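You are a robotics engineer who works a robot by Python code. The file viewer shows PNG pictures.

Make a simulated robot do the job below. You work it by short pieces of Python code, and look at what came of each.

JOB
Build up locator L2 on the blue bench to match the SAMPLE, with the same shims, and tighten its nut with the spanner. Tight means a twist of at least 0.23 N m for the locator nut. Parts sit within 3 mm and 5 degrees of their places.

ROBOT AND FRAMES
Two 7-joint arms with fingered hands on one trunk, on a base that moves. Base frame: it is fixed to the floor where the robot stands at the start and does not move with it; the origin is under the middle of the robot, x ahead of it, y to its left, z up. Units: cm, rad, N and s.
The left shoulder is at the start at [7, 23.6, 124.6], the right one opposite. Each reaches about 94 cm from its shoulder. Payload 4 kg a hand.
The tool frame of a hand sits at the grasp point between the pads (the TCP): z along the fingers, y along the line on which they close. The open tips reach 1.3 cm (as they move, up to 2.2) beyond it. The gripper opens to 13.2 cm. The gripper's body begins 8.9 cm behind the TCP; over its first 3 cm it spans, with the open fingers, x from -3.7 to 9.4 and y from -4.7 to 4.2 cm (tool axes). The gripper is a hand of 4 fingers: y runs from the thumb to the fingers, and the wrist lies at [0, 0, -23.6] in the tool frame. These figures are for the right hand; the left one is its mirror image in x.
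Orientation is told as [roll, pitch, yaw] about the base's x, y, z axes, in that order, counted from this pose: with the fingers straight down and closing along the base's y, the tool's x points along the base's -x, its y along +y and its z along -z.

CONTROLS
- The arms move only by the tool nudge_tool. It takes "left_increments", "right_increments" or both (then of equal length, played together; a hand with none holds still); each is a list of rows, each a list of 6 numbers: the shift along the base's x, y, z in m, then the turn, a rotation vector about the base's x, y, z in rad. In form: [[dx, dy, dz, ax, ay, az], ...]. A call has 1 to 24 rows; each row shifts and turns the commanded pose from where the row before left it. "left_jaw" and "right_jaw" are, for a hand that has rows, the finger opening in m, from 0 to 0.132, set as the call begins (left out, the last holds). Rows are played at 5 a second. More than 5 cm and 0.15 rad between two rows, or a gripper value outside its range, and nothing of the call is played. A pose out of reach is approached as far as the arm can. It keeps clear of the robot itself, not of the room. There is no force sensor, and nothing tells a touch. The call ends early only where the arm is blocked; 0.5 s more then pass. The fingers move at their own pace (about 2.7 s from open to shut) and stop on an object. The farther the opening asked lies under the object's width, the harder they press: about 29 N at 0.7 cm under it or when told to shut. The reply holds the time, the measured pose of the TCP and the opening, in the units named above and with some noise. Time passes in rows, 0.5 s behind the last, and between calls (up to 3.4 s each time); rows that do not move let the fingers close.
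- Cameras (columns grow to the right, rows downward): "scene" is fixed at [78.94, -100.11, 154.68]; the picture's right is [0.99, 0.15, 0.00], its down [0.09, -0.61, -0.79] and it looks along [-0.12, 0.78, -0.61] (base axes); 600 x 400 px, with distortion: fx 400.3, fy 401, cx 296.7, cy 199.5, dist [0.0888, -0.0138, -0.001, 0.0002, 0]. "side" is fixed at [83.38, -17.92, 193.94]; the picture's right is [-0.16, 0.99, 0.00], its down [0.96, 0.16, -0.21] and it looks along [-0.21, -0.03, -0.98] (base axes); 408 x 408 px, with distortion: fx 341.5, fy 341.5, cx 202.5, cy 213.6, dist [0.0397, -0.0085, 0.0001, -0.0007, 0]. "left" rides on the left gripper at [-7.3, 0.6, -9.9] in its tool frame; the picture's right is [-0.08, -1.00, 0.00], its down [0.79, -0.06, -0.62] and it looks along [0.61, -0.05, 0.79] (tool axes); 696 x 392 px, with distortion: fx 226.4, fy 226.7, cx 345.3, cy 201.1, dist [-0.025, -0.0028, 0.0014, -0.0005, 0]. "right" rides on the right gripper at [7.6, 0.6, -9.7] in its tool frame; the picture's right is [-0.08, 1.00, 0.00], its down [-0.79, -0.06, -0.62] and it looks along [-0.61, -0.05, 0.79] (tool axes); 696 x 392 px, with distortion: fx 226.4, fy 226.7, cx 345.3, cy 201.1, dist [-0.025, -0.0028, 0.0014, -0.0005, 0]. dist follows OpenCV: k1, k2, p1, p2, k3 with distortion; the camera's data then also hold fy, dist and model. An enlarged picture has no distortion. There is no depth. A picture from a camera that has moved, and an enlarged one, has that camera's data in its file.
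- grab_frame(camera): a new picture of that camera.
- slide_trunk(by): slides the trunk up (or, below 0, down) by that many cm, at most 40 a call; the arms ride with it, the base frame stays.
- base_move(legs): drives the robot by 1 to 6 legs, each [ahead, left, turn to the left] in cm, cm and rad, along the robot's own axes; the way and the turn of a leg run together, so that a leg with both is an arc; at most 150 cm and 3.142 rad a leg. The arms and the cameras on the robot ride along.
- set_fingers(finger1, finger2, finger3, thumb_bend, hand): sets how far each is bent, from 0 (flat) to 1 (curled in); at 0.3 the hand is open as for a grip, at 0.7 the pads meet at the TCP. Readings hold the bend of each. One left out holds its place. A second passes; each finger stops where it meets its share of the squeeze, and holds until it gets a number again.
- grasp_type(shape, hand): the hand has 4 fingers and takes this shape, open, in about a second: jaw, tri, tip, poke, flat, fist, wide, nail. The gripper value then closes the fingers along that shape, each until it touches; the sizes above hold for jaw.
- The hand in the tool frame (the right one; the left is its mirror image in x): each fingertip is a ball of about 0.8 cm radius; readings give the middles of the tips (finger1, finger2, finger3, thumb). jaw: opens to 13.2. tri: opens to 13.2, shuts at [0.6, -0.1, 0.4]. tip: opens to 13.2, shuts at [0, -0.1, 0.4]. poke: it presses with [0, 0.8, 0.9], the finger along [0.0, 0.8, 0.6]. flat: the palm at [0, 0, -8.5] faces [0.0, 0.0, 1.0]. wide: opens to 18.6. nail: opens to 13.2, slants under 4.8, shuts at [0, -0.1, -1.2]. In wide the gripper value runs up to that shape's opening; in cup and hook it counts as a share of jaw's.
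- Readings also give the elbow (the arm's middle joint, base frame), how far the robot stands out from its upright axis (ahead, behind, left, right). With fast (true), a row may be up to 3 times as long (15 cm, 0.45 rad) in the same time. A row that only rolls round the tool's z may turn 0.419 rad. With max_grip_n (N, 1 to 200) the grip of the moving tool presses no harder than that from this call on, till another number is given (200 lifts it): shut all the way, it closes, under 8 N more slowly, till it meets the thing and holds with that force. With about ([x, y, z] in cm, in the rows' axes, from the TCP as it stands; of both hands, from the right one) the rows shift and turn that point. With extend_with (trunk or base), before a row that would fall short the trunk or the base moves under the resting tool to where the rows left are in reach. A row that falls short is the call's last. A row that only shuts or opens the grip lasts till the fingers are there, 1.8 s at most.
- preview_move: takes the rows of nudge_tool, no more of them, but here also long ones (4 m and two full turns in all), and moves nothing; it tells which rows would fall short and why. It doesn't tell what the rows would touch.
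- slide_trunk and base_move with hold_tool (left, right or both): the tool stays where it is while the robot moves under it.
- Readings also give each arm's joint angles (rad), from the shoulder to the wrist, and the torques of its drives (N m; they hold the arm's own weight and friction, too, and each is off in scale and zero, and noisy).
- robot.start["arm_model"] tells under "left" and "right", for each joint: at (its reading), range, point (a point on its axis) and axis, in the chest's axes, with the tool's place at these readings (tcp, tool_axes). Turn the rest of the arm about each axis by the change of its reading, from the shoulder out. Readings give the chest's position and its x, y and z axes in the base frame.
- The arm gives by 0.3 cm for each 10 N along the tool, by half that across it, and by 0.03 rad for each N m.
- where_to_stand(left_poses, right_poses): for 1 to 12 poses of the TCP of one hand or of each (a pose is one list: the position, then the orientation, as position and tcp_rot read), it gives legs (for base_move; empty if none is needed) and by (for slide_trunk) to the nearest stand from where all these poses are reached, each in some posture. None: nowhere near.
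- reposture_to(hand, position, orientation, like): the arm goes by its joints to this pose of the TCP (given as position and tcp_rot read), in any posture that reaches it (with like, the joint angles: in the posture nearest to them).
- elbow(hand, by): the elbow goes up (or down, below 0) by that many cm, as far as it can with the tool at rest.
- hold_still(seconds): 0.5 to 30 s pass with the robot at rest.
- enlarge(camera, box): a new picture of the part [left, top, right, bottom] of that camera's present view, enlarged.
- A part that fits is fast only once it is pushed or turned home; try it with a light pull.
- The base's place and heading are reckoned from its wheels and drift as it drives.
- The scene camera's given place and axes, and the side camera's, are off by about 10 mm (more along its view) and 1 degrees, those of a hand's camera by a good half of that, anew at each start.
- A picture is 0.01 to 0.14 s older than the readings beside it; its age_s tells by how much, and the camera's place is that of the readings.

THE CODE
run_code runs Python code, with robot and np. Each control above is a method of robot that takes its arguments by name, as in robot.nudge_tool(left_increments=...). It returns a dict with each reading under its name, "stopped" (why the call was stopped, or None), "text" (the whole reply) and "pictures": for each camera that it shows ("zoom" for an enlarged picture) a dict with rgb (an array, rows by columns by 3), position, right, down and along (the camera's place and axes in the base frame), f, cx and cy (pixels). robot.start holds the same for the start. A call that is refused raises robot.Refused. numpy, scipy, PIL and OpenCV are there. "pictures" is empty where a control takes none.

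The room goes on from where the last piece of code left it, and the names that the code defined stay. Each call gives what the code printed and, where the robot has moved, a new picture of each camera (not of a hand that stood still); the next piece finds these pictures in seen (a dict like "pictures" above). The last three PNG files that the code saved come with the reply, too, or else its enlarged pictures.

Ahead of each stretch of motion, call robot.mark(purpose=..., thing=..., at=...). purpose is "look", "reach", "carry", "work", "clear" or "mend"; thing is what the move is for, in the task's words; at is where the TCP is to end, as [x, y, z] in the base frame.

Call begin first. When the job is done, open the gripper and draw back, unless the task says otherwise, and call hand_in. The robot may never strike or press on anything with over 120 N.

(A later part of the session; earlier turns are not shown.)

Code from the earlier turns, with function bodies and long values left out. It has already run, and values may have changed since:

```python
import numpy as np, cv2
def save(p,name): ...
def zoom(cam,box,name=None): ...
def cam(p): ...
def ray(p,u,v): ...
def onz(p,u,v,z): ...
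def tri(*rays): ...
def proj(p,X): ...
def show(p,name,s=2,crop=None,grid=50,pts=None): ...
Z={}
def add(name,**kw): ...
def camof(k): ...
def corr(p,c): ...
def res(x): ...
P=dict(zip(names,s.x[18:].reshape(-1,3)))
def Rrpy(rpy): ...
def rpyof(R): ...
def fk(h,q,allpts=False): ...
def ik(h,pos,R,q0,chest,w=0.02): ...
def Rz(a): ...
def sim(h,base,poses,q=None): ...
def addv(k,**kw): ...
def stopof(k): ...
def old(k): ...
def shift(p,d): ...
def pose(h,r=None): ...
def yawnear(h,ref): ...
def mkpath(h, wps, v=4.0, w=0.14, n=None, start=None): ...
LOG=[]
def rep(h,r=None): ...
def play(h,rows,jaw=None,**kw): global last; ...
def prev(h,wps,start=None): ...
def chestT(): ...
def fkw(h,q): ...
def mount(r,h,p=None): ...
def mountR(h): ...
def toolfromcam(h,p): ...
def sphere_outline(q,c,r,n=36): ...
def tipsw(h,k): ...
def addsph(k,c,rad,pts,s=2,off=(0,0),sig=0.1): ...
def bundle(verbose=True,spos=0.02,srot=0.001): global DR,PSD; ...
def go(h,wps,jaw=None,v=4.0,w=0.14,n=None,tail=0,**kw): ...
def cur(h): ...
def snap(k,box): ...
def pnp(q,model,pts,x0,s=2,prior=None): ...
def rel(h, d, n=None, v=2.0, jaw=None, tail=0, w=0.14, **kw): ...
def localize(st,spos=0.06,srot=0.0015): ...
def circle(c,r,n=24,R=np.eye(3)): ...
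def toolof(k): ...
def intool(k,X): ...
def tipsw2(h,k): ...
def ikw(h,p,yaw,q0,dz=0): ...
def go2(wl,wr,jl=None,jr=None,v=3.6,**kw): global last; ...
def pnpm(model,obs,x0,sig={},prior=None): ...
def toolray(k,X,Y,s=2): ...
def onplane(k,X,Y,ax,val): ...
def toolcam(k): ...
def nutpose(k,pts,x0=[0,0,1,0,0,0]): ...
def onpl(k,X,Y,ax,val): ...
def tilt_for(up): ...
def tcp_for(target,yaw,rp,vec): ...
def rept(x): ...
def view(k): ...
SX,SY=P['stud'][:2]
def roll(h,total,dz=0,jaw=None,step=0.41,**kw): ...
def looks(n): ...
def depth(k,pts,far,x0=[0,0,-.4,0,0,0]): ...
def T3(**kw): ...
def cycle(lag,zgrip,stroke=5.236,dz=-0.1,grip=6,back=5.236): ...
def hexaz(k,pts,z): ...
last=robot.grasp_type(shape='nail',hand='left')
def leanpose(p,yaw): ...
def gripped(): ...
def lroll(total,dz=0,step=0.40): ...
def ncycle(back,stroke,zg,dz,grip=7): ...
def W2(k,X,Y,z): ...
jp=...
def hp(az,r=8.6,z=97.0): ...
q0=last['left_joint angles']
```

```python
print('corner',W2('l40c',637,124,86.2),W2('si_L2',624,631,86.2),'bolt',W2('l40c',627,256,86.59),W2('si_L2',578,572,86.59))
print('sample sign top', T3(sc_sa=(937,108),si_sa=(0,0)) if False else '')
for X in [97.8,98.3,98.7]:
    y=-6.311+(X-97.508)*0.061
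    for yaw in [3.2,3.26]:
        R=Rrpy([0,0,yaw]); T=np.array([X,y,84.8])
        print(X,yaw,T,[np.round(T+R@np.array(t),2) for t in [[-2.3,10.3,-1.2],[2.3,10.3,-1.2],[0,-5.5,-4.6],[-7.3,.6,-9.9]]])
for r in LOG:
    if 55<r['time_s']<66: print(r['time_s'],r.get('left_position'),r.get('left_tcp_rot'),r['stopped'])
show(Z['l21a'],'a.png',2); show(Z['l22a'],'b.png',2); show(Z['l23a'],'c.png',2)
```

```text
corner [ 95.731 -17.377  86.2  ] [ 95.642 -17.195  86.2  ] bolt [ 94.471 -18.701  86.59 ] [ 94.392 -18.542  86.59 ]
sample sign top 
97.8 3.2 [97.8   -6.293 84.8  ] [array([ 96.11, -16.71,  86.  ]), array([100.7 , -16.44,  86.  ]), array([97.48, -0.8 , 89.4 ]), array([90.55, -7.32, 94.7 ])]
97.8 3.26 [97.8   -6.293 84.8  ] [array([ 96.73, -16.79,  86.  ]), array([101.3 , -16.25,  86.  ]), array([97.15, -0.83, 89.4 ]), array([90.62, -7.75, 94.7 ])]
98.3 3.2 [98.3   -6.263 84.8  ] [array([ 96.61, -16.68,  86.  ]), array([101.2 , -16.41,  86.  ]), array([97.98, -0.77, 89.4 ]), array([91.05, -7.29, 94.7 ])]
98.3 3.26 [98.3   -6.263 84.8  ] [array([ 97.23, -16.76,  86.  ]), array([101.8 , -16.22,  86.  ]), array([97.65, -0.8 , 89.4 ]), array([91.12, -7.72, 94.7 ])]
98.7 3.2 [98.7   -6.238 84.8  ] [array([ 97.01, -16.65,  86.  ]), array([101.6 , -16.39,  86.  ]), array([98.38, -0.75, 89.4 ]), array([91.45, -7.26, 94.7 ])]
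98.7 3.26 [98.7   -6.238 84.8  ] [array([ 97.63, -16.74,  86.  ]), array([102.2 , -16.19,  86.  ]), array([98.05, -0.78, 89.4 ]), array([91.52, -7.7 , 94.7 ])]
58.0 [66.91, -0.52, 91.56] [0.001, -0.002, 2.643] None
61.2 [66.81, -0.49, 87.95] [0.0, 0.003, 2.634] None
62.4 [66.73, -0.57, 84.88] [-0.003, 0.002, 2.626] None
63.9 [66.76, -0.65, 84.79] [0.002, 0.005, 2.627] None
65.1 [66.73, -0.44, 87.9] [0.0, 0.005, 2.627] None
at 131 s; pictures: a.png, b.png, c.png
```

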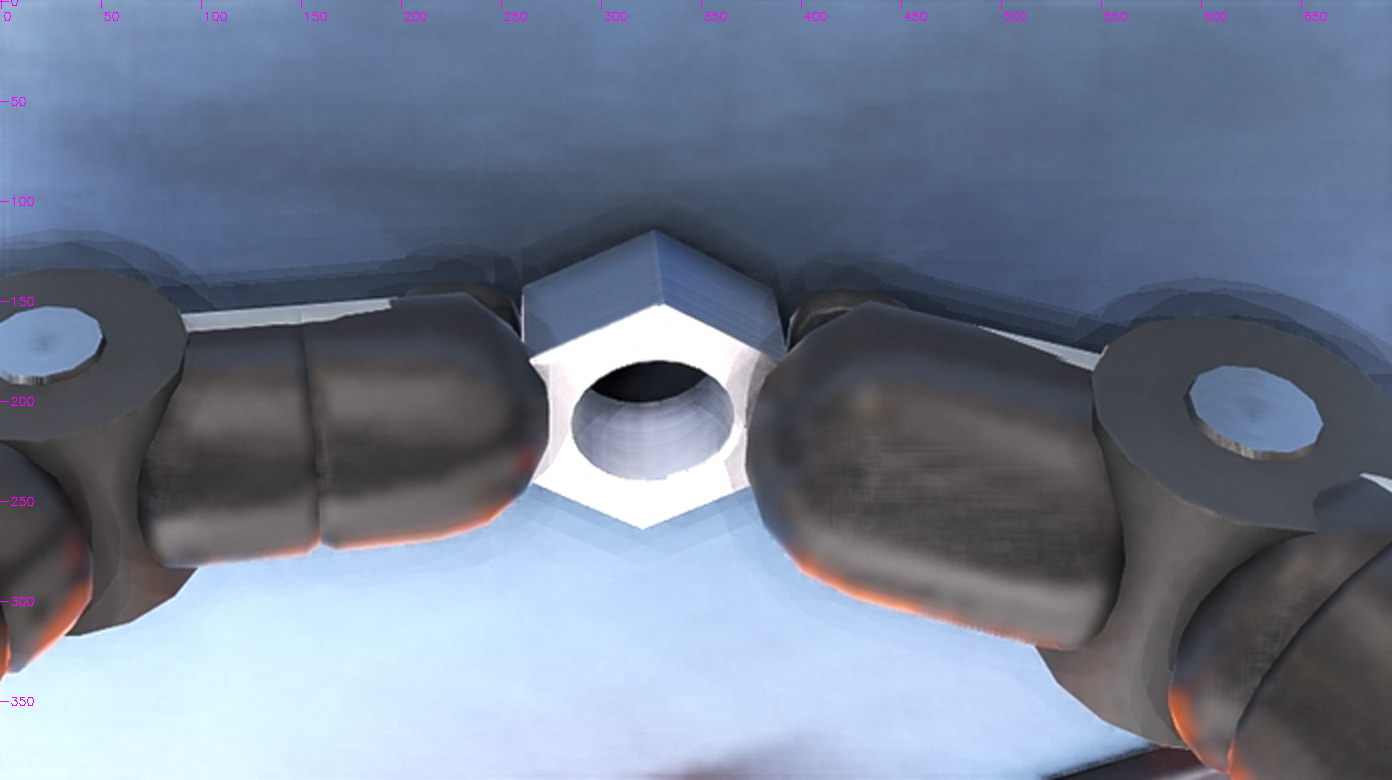

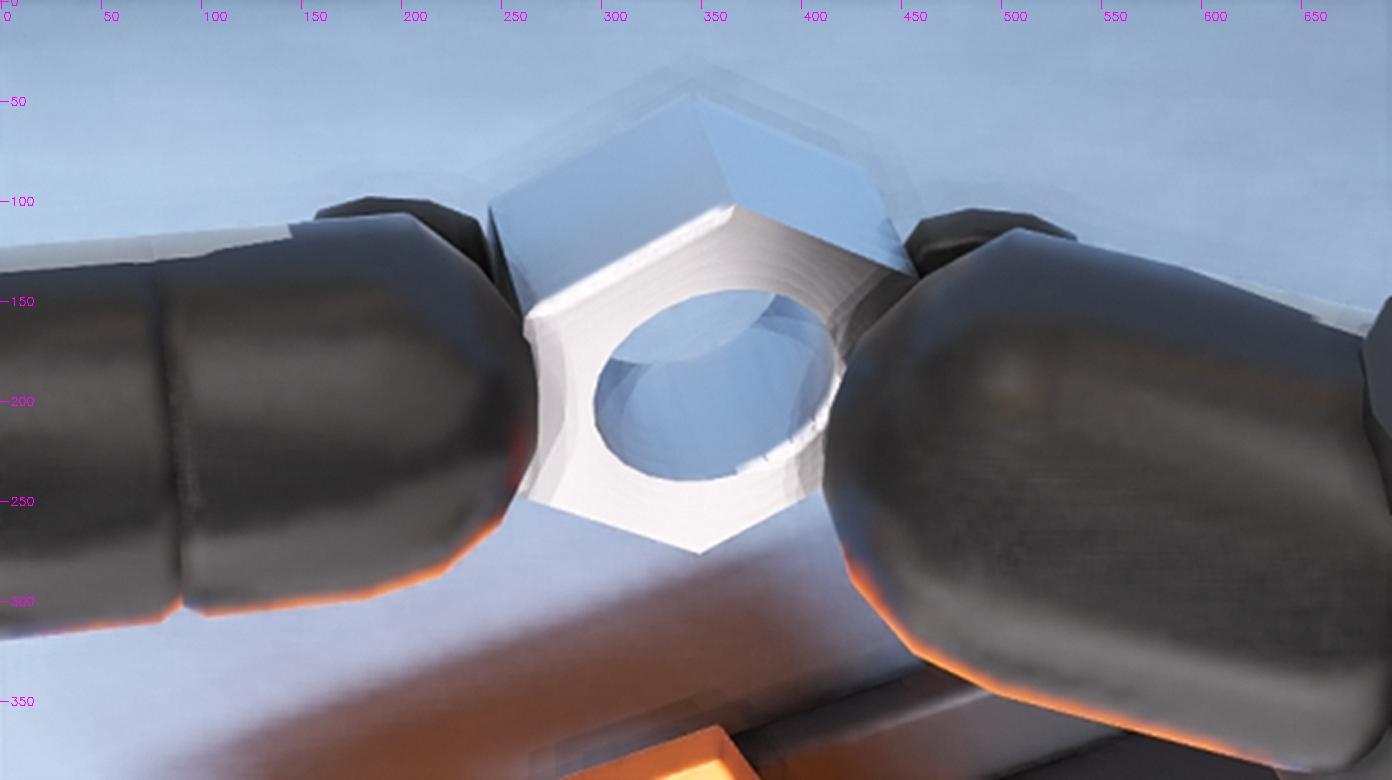

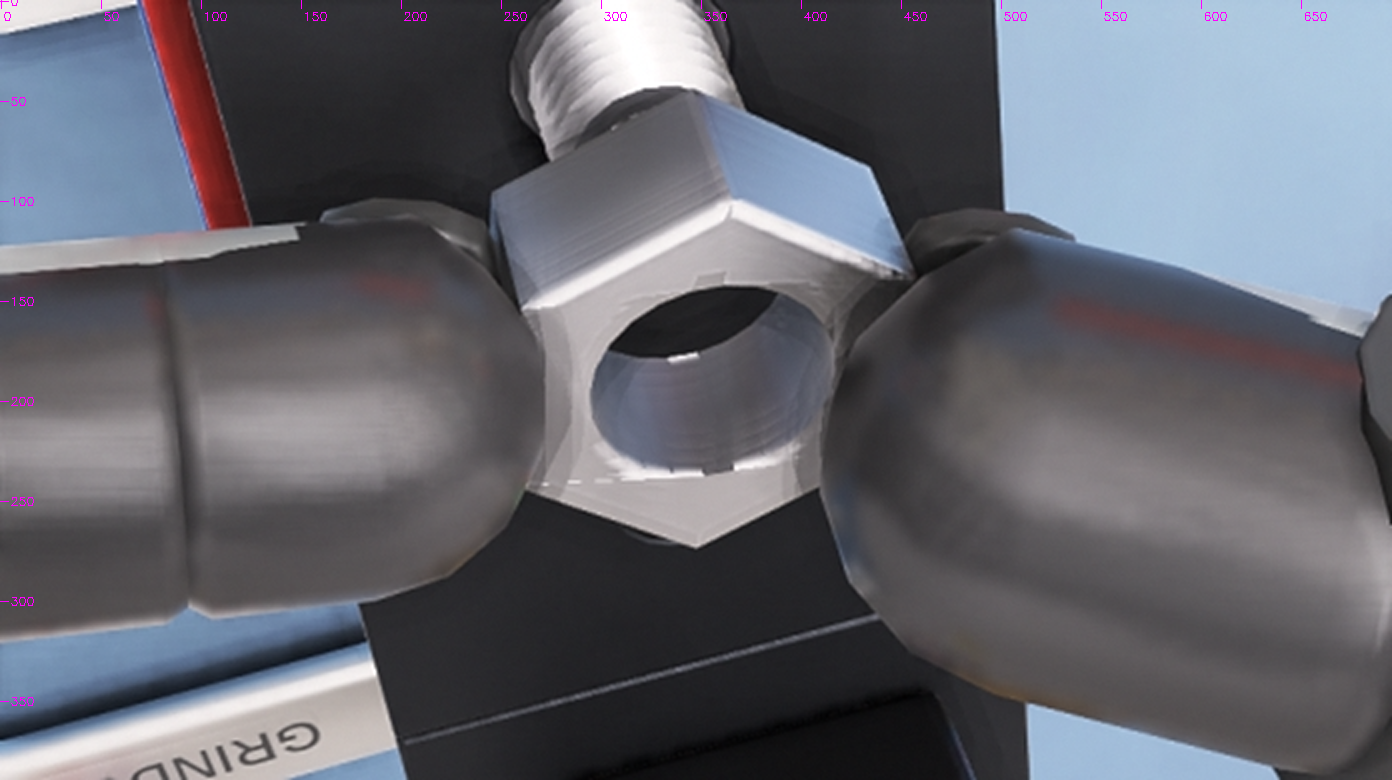

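```python
GX=98.3; GY=-6.263; GYAW=3.235
c=cur('left')
robot.mark(purpose='clear',thing='locator nut',at=[float(c[0]),float(c[1]),100.5])
play('left',[[0.]*6,[0,0,0.002,0,0,0],[0,0,0.012,0,0,0],[0,0,0.02,0,0,0]],jaw=3.0)
print(cur('left'),last['stopped'])
robot.mark(purpose='reach',thing='spanner',at=[GX,GY,84.85])
c=cur('left')
go('left',[[92.3,-21.6,103.2,1.15,c[4]*.6,c[5]*.6],[96.2,-12.5,103.8,2.3],[GX,GY-0.2,102.8,3.15],[GX,GY,98,GYAW],[GX,GY,88.6,GYAW]],v=3.6,w=0.145)
g=robot.grab_frame(camera='left')['pictures']['left']; show(g,'a.png',2)
snap('l41a',[250,60,440,330]); show(Z['l41a'],'b.png',2)
Z['sc41']=zoom('scene',[365,160,465,227]); show(Z['sc41'],'c.png',2)
```

```text
[ 91.392 -23.229 100.607   0.806   0.076  -0.078] None
t 138.6 stop None left [98.07, -6.13, 88.47] [-0.001, 0.005, -3.048] w 2.92 
 q [1.566, 0.319, -2.075, 1.157, -1.094, 0.185, 0.99] tq [23.03, 1.75, 6.7, -1.83, 0.24, -0.18, -0.33] 
 tips [[-2.25, 10.18, -1.17], [0.0, 2.32, -0.97], [2.3, 10.23, -1.19], [-0.07, -2.39, -1.27]] bend [0.01, 0.66, 0.01, 0.5] chest [35.92, -22.51, 133.65]
 cam pose [98.089 -6.218 88.496  3.234  0.001  0.005] err [-0.211  0.045 -0.104 -0.001  0.001  0.005]
at 139 s; pictures: scene, left, side, a.png, b.png, c.png
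```

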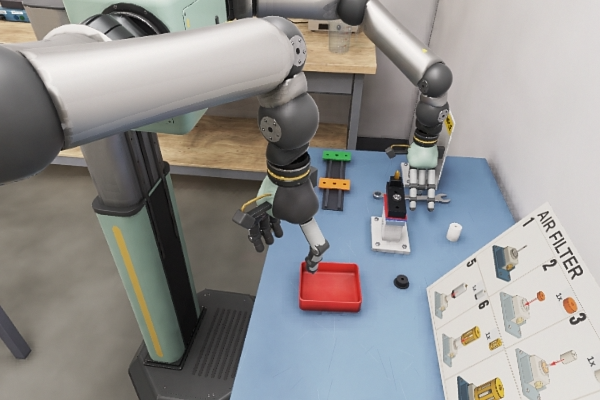

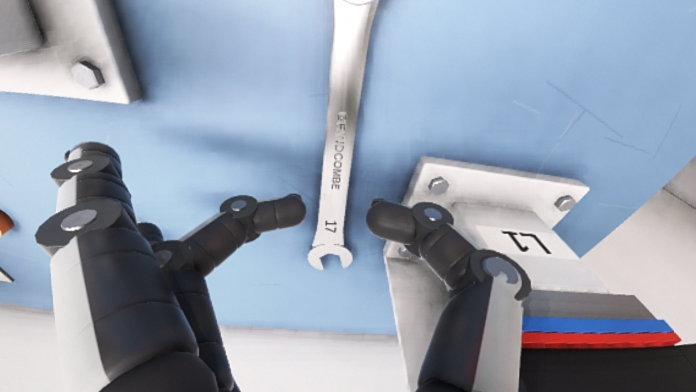

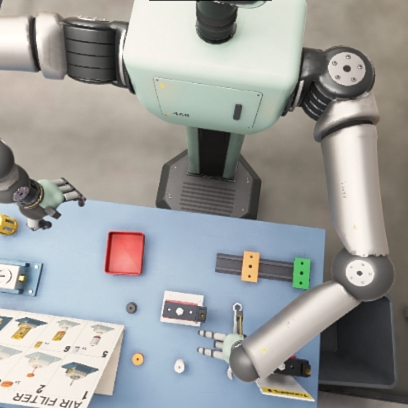

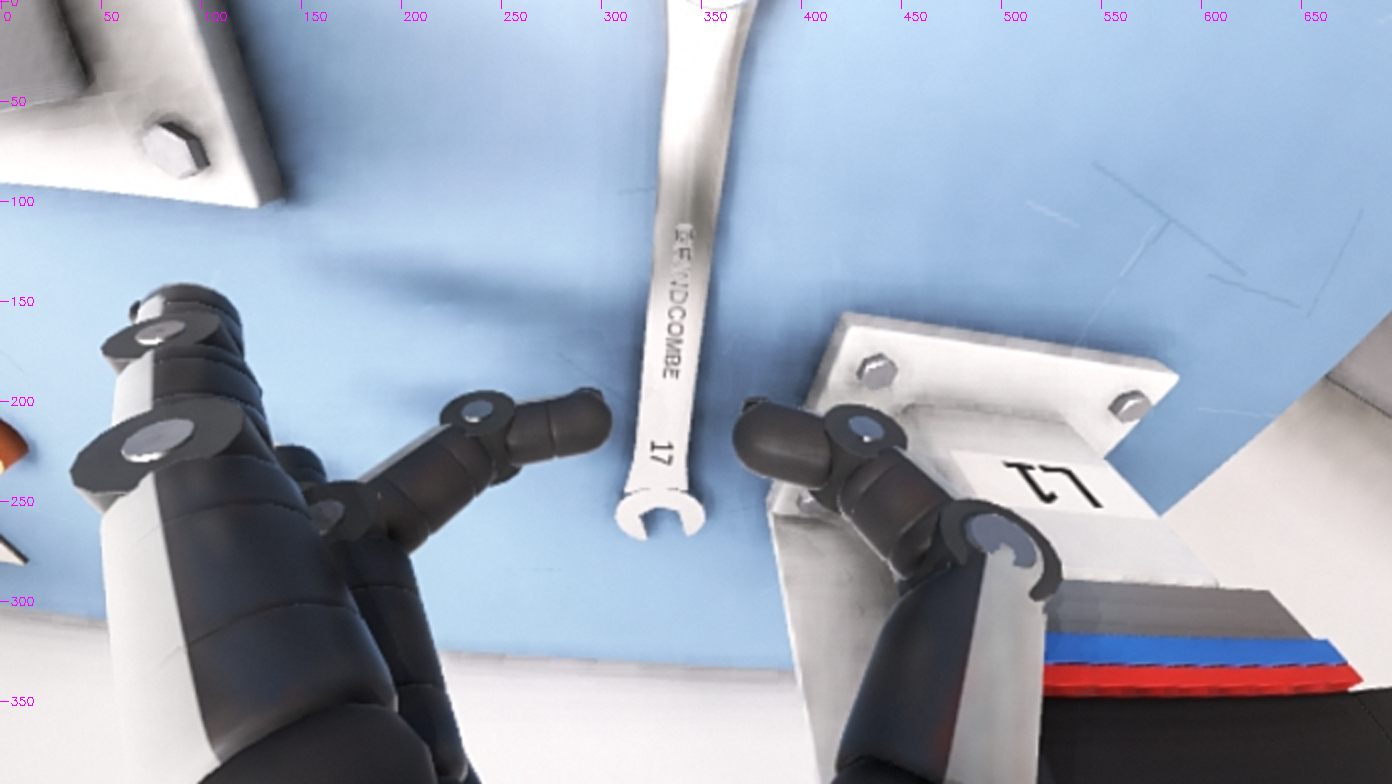

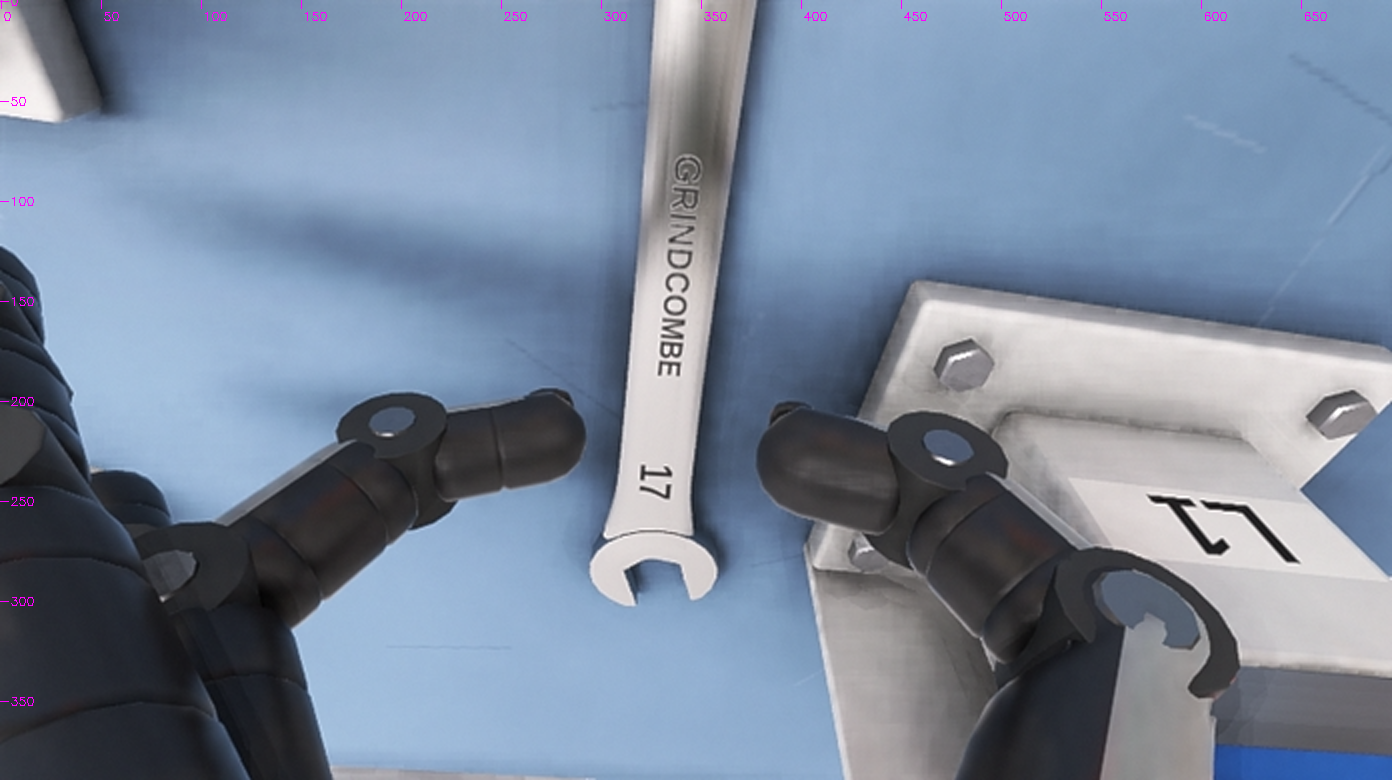

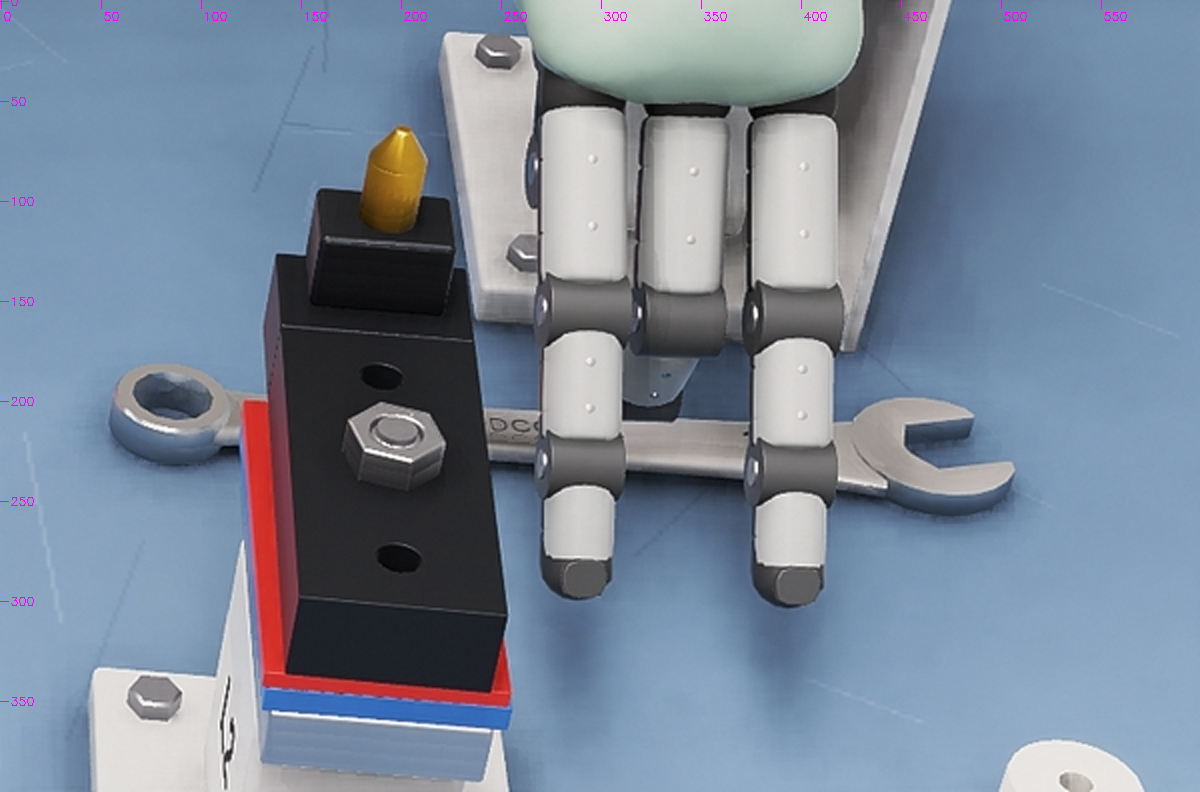

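```python
snap('l41b',[300,232,364,280]); show(Z['l41b'],'a.png',2)
Z['si41']=zoom('side',[160,286,210,336]); show(Z['si41'],'b.png',2)
snap('r41a',[330,290,394,330]); show(Z['r41a'],'c.png',2)
T,R=toolof('l41a'); print('tool',T)
for (a,b,Y) in [(648,744,100),(638,726,230),(628,709,350),(620,696,450)]:
    A=W2('l41a',a,Y,85.6);B=W2('l41a',b,Y,85.6); print((A+B)/2,np.linalg.norm(A-B),intool('l41a',(A+B)/2))
print('plate corner',W2('l41a',62,123,86.2),intool('l41a',W2('l41a',62,123,86.2)))
print('Sb00',W2('l41a',967,368,86.59),P['Sb00'])
```

```text
tool [98.089 -6.218 88.496]
[93.408 -6.591 85.6  ] 1.706746134937421 [-4.71  -0.064  2.873]
[95.837 -6.432 85.6  ] 1.769450388422531 [-2.276  0.003  2.885]
[98.726 -6.257 85.6  ] 1.8526786384583411 [0.617 0.096 2.899]
[101.818  -6.05   85.6  ] 1.963408387284394 [3.714 0.177 2.913]
plate corner [ 95.556 -17.209  86.2  ] [-3.552 10.708  2.284]
Sb00 [97.424  0.098 86.59 ] [97.481  0.094 86.586]
at 139 s; pictures: a.png, b.png, c.png
```

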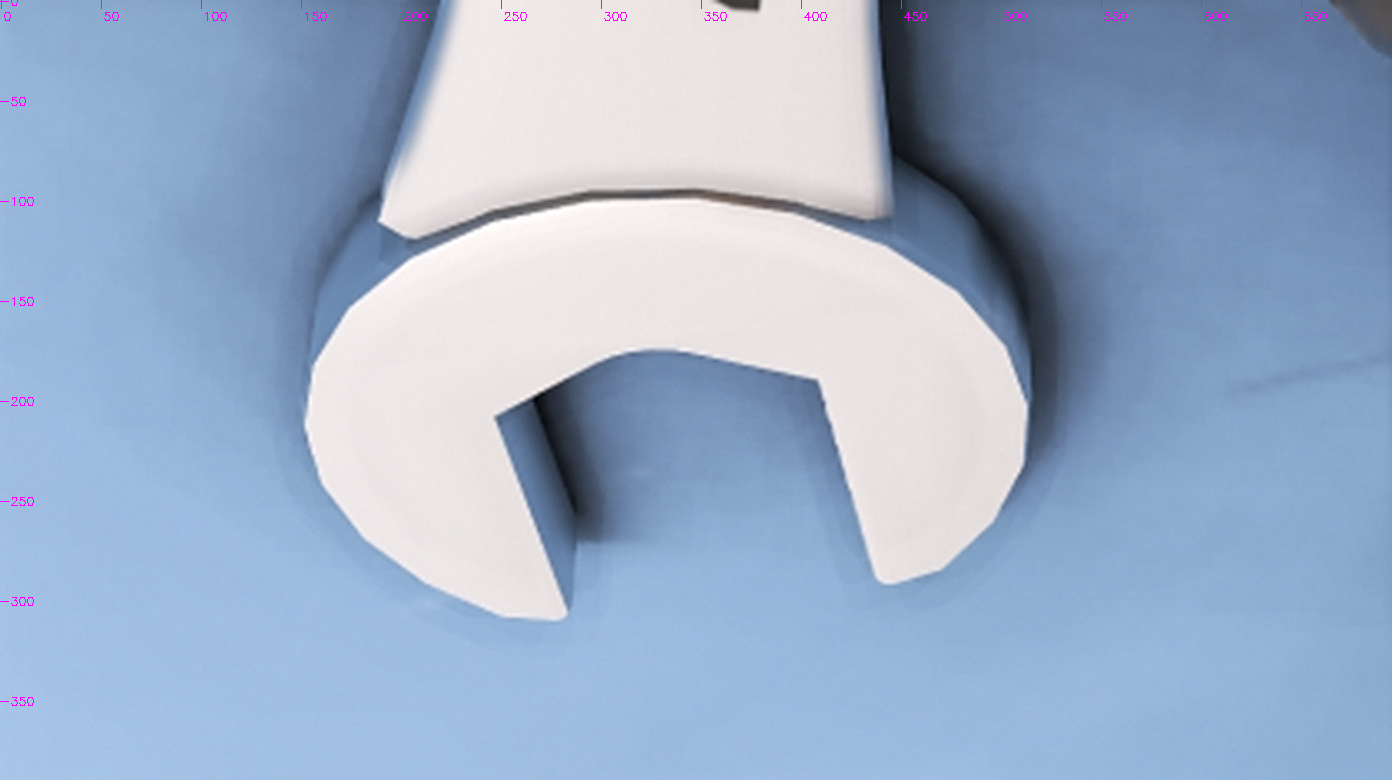

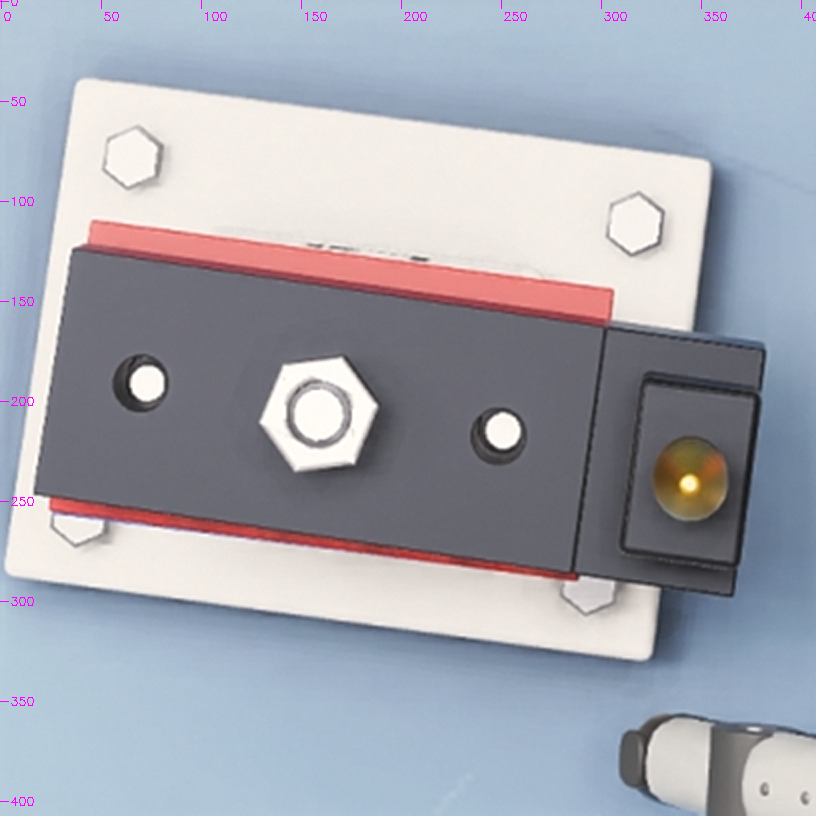

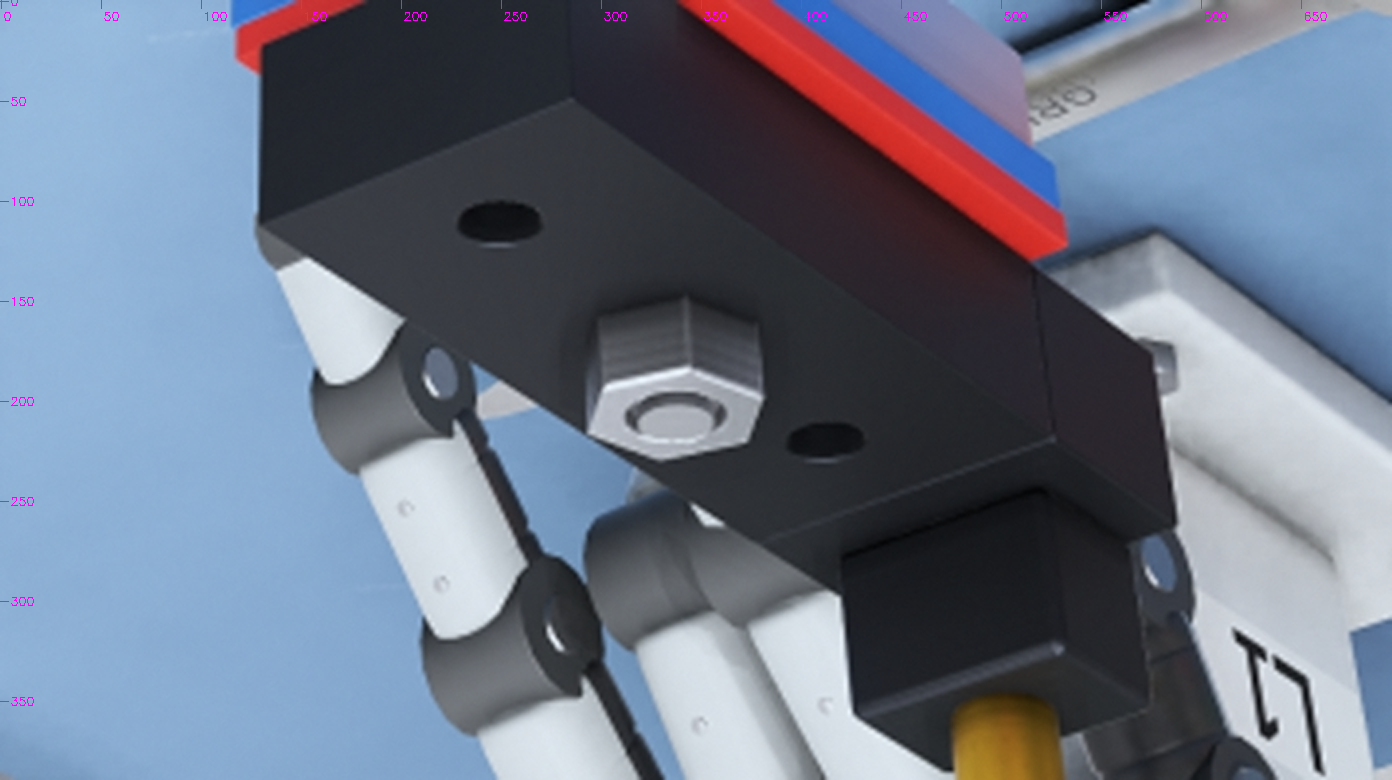

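```python
lp={'tipL':(568,615),'inL':(495,416),'thr':(655,349),'inR':(819,380),'tipR':(878,580)}
SP={}
for n in lp:
    SP[n]=T3(l41b=lp[n],si39b=jp[n]); print(n,SP[n])
print('bottom of tipL',W2('l41b',578,518,85.0))
print('nut',hexaz('si41',[(283,363),(344,355),(379,405),(356,464),(295,473),(259,423)],97.77))
robot.mark(purpose='reach',thing='spanner',at=[98.25,-6.38,84.8])
go('left',[[98.27,-6.38,86.6,3.235],[98.27,-6.38,84.82,3.235]],n=5)
g=robot.grab_frame(camera='left')['pictures']['left']; show(g,'a.png',2)
snap('l42a',[275,160,405,233]); show(Z['l42a'],'b.png',2)
Z['sc42']=zoom('scene',[380,175,460,228]); show(Z['sc42'],'c.png',2)
```

```text
tipL (array([108.561,  -5.756,  85.641]), [0.021142996422603238, 0.021142996422601503])
inL (array([106.795,  -6.367,  85.673]), [0.01927798252455234, 0.01927798252455373])
thr (array([106.101,  -5.611,  85.67 ]), [0.009065440281539246, 0.009065440281542894])
inR (array([106.219,  -4.708,  85.665]), [0.019377941673543755, 0.01937794167354788])
tipR (array([107.974,  -4.066,  85.621]), [0.03054225279479656, 0.03054225279480313])
bottom of tipL [108.536  -5.76   85.   ]
 centre [ 91.332 -23.304  97.77 ] r 1.0018551230555883 corner az -0.23590061512598612 -13.516109631258994
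nut -0.23590061512598612
t 140.1 stop None left [98.49, -6.48, 84.87] [-0.001, -0.004, -3.047] w 2.92 
 q [1.491, 0.271, -2.093, 1.047, -1.054, 0.194, 0.951] tq [20.04, 1.84, 4.88, -2.71, -0.35, -0.38, -0.21] 
 tips [[-2.25, 10.18, -1.17], [0.0, 2.32, -0.97], [2.3, 10.23, -1.19], [-0.07, -2.39, -1.27]] bend [0.01, 0.66, 0.01, 0.5] chest [35.95, -22.66, 133.62]
 cam pose [98.45  -6.507 84.858  3.236  0.    -0.004] err [ 0.18  -0.127  0.038  0.001  0.    -0.004]
at 140 s; pictures: scene, left, side, a.png, b.png, c.png
```

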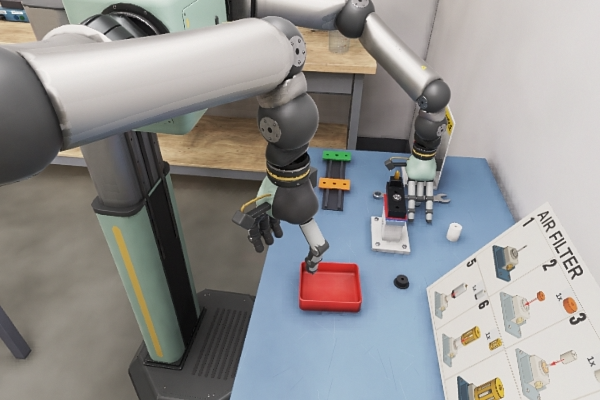

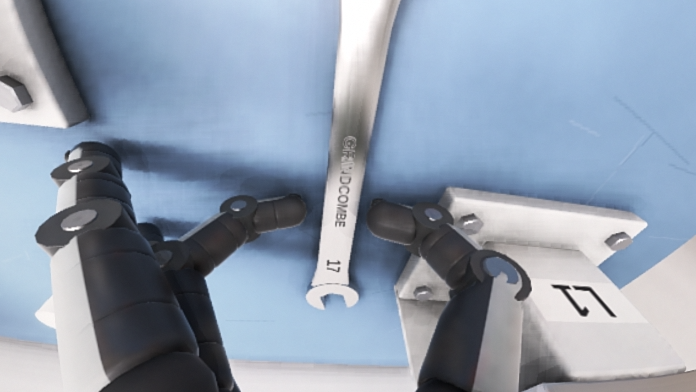

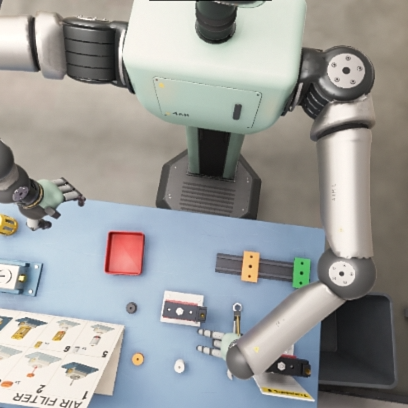

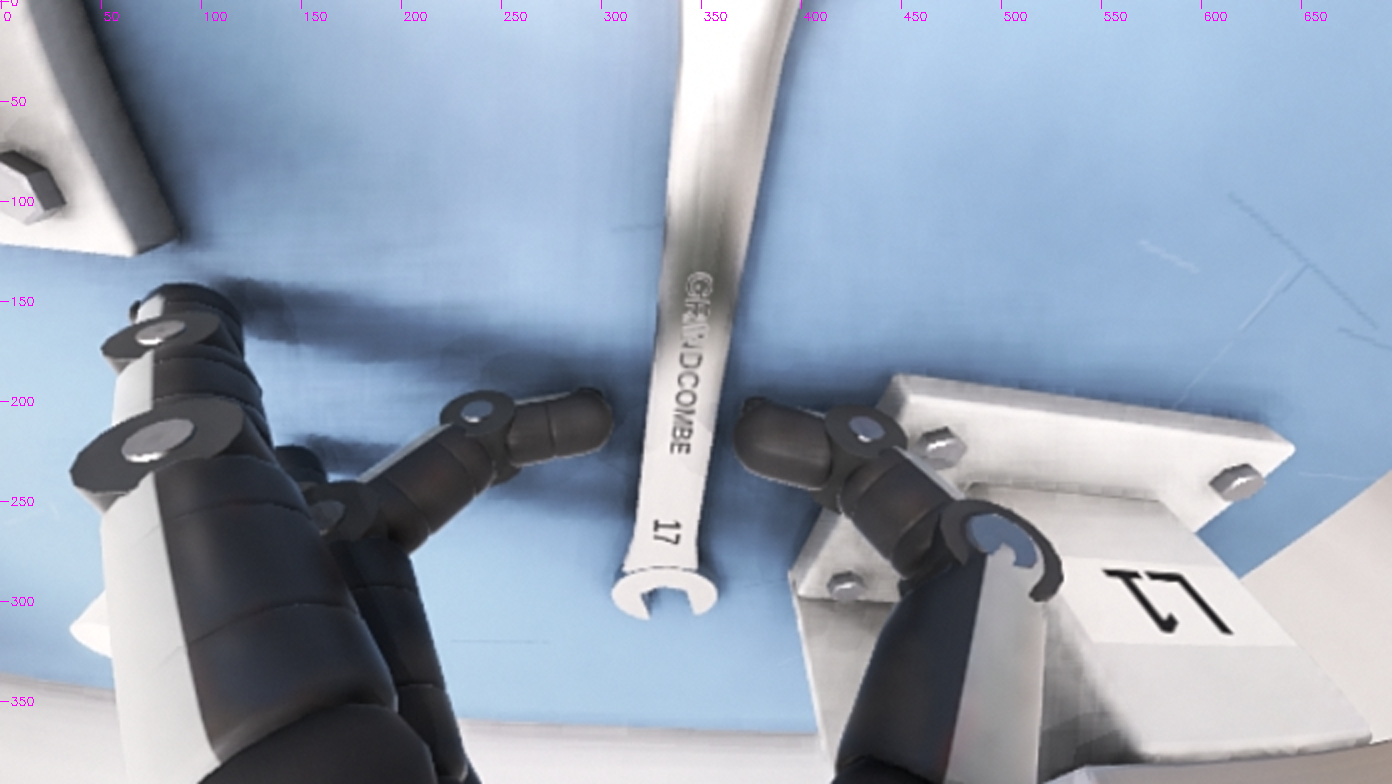

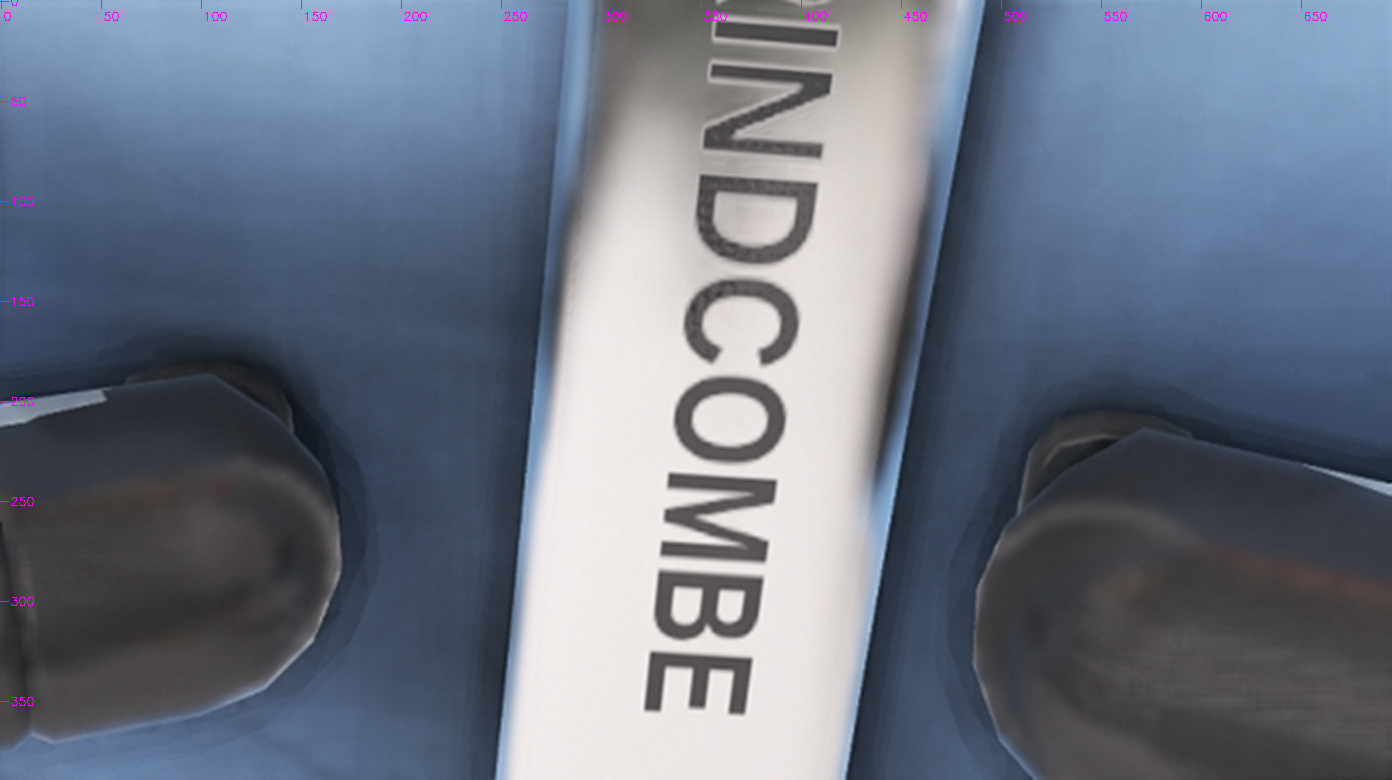

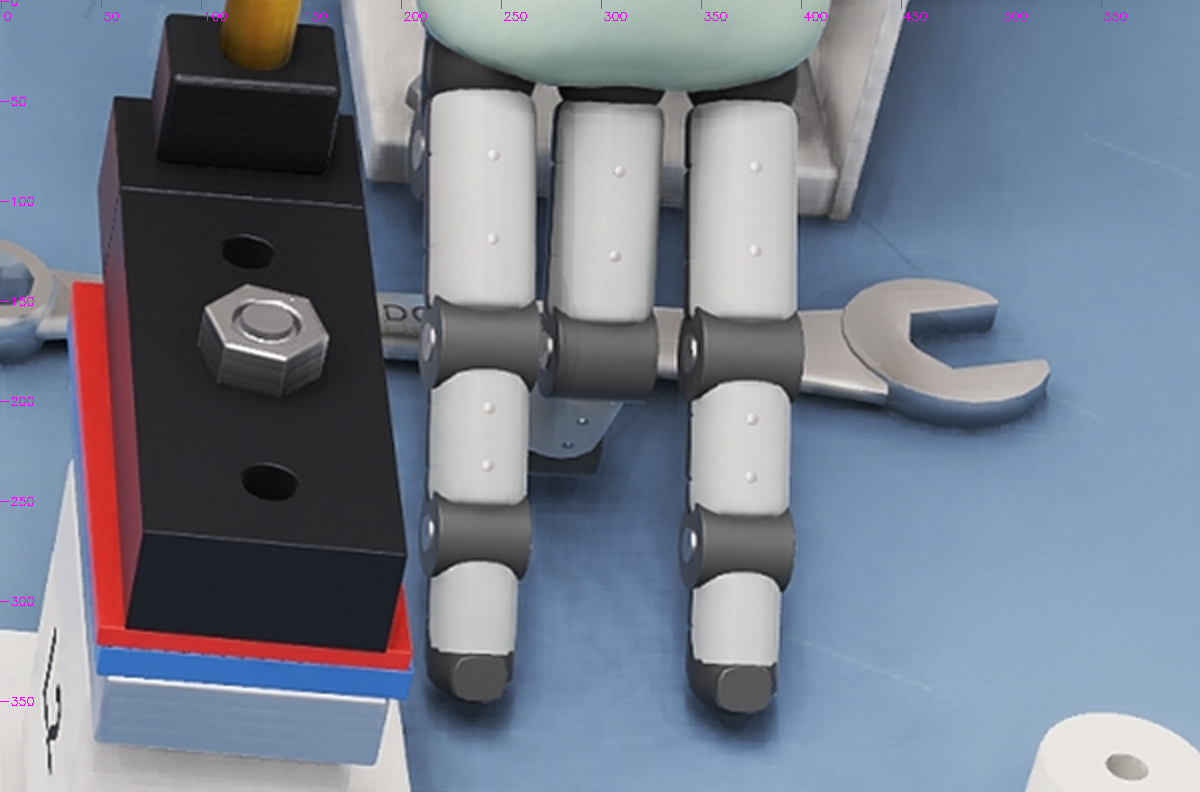

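```python
play('left',[[0,0.0014,-0.0007,0,0,0],[0.]*6],jaw=0.6,max_grip_n=15)
rep('left'); PICK=cur('left'); print(PICK)
snap('l43a',[275,160,405,233]); show(Z['l43a'],'a.png',2)
t=last['left_fingertips']
if not (t[1][1]<1.6 and t[3][1]>-1.9):
    play('left',[[0.]*6],jaw=0.6); rep('left'); PICK=cur('left')
g=robot.grab_frame(camera='left')['pictures']['left']; show(g,'b.png',2)
snap('l43b',[298,268,366,320]); show(Z['l43b'],'c.png',2)
```

```text
t 141.0 stop None left [98.37, -6.3, 84.81] [0.004, -0.004, -3.046] w 1.51 
 q [1.491, 0.274, -2.091, 1.049, -1.051, 0.194, 0.948] tq [20.77, 2.04, 4.9, -1.67, -0.16, -0.21, -0.2] 
 tips [[-2.35, 9.91, -0.89], [0.1, 1.35, -1.13], [2.31, 9.99, -0.89], [0.03, -1.65, -1.44]] bend [0.05, 0.73, 0.04, 0.55] chest [35.96, -22.61, 133.62]
[98.38  -6.39  84.825  3.235  0.005 -0.005]
at 141 s; pictures: scene, left, side, a.png, b.png, c.png
```

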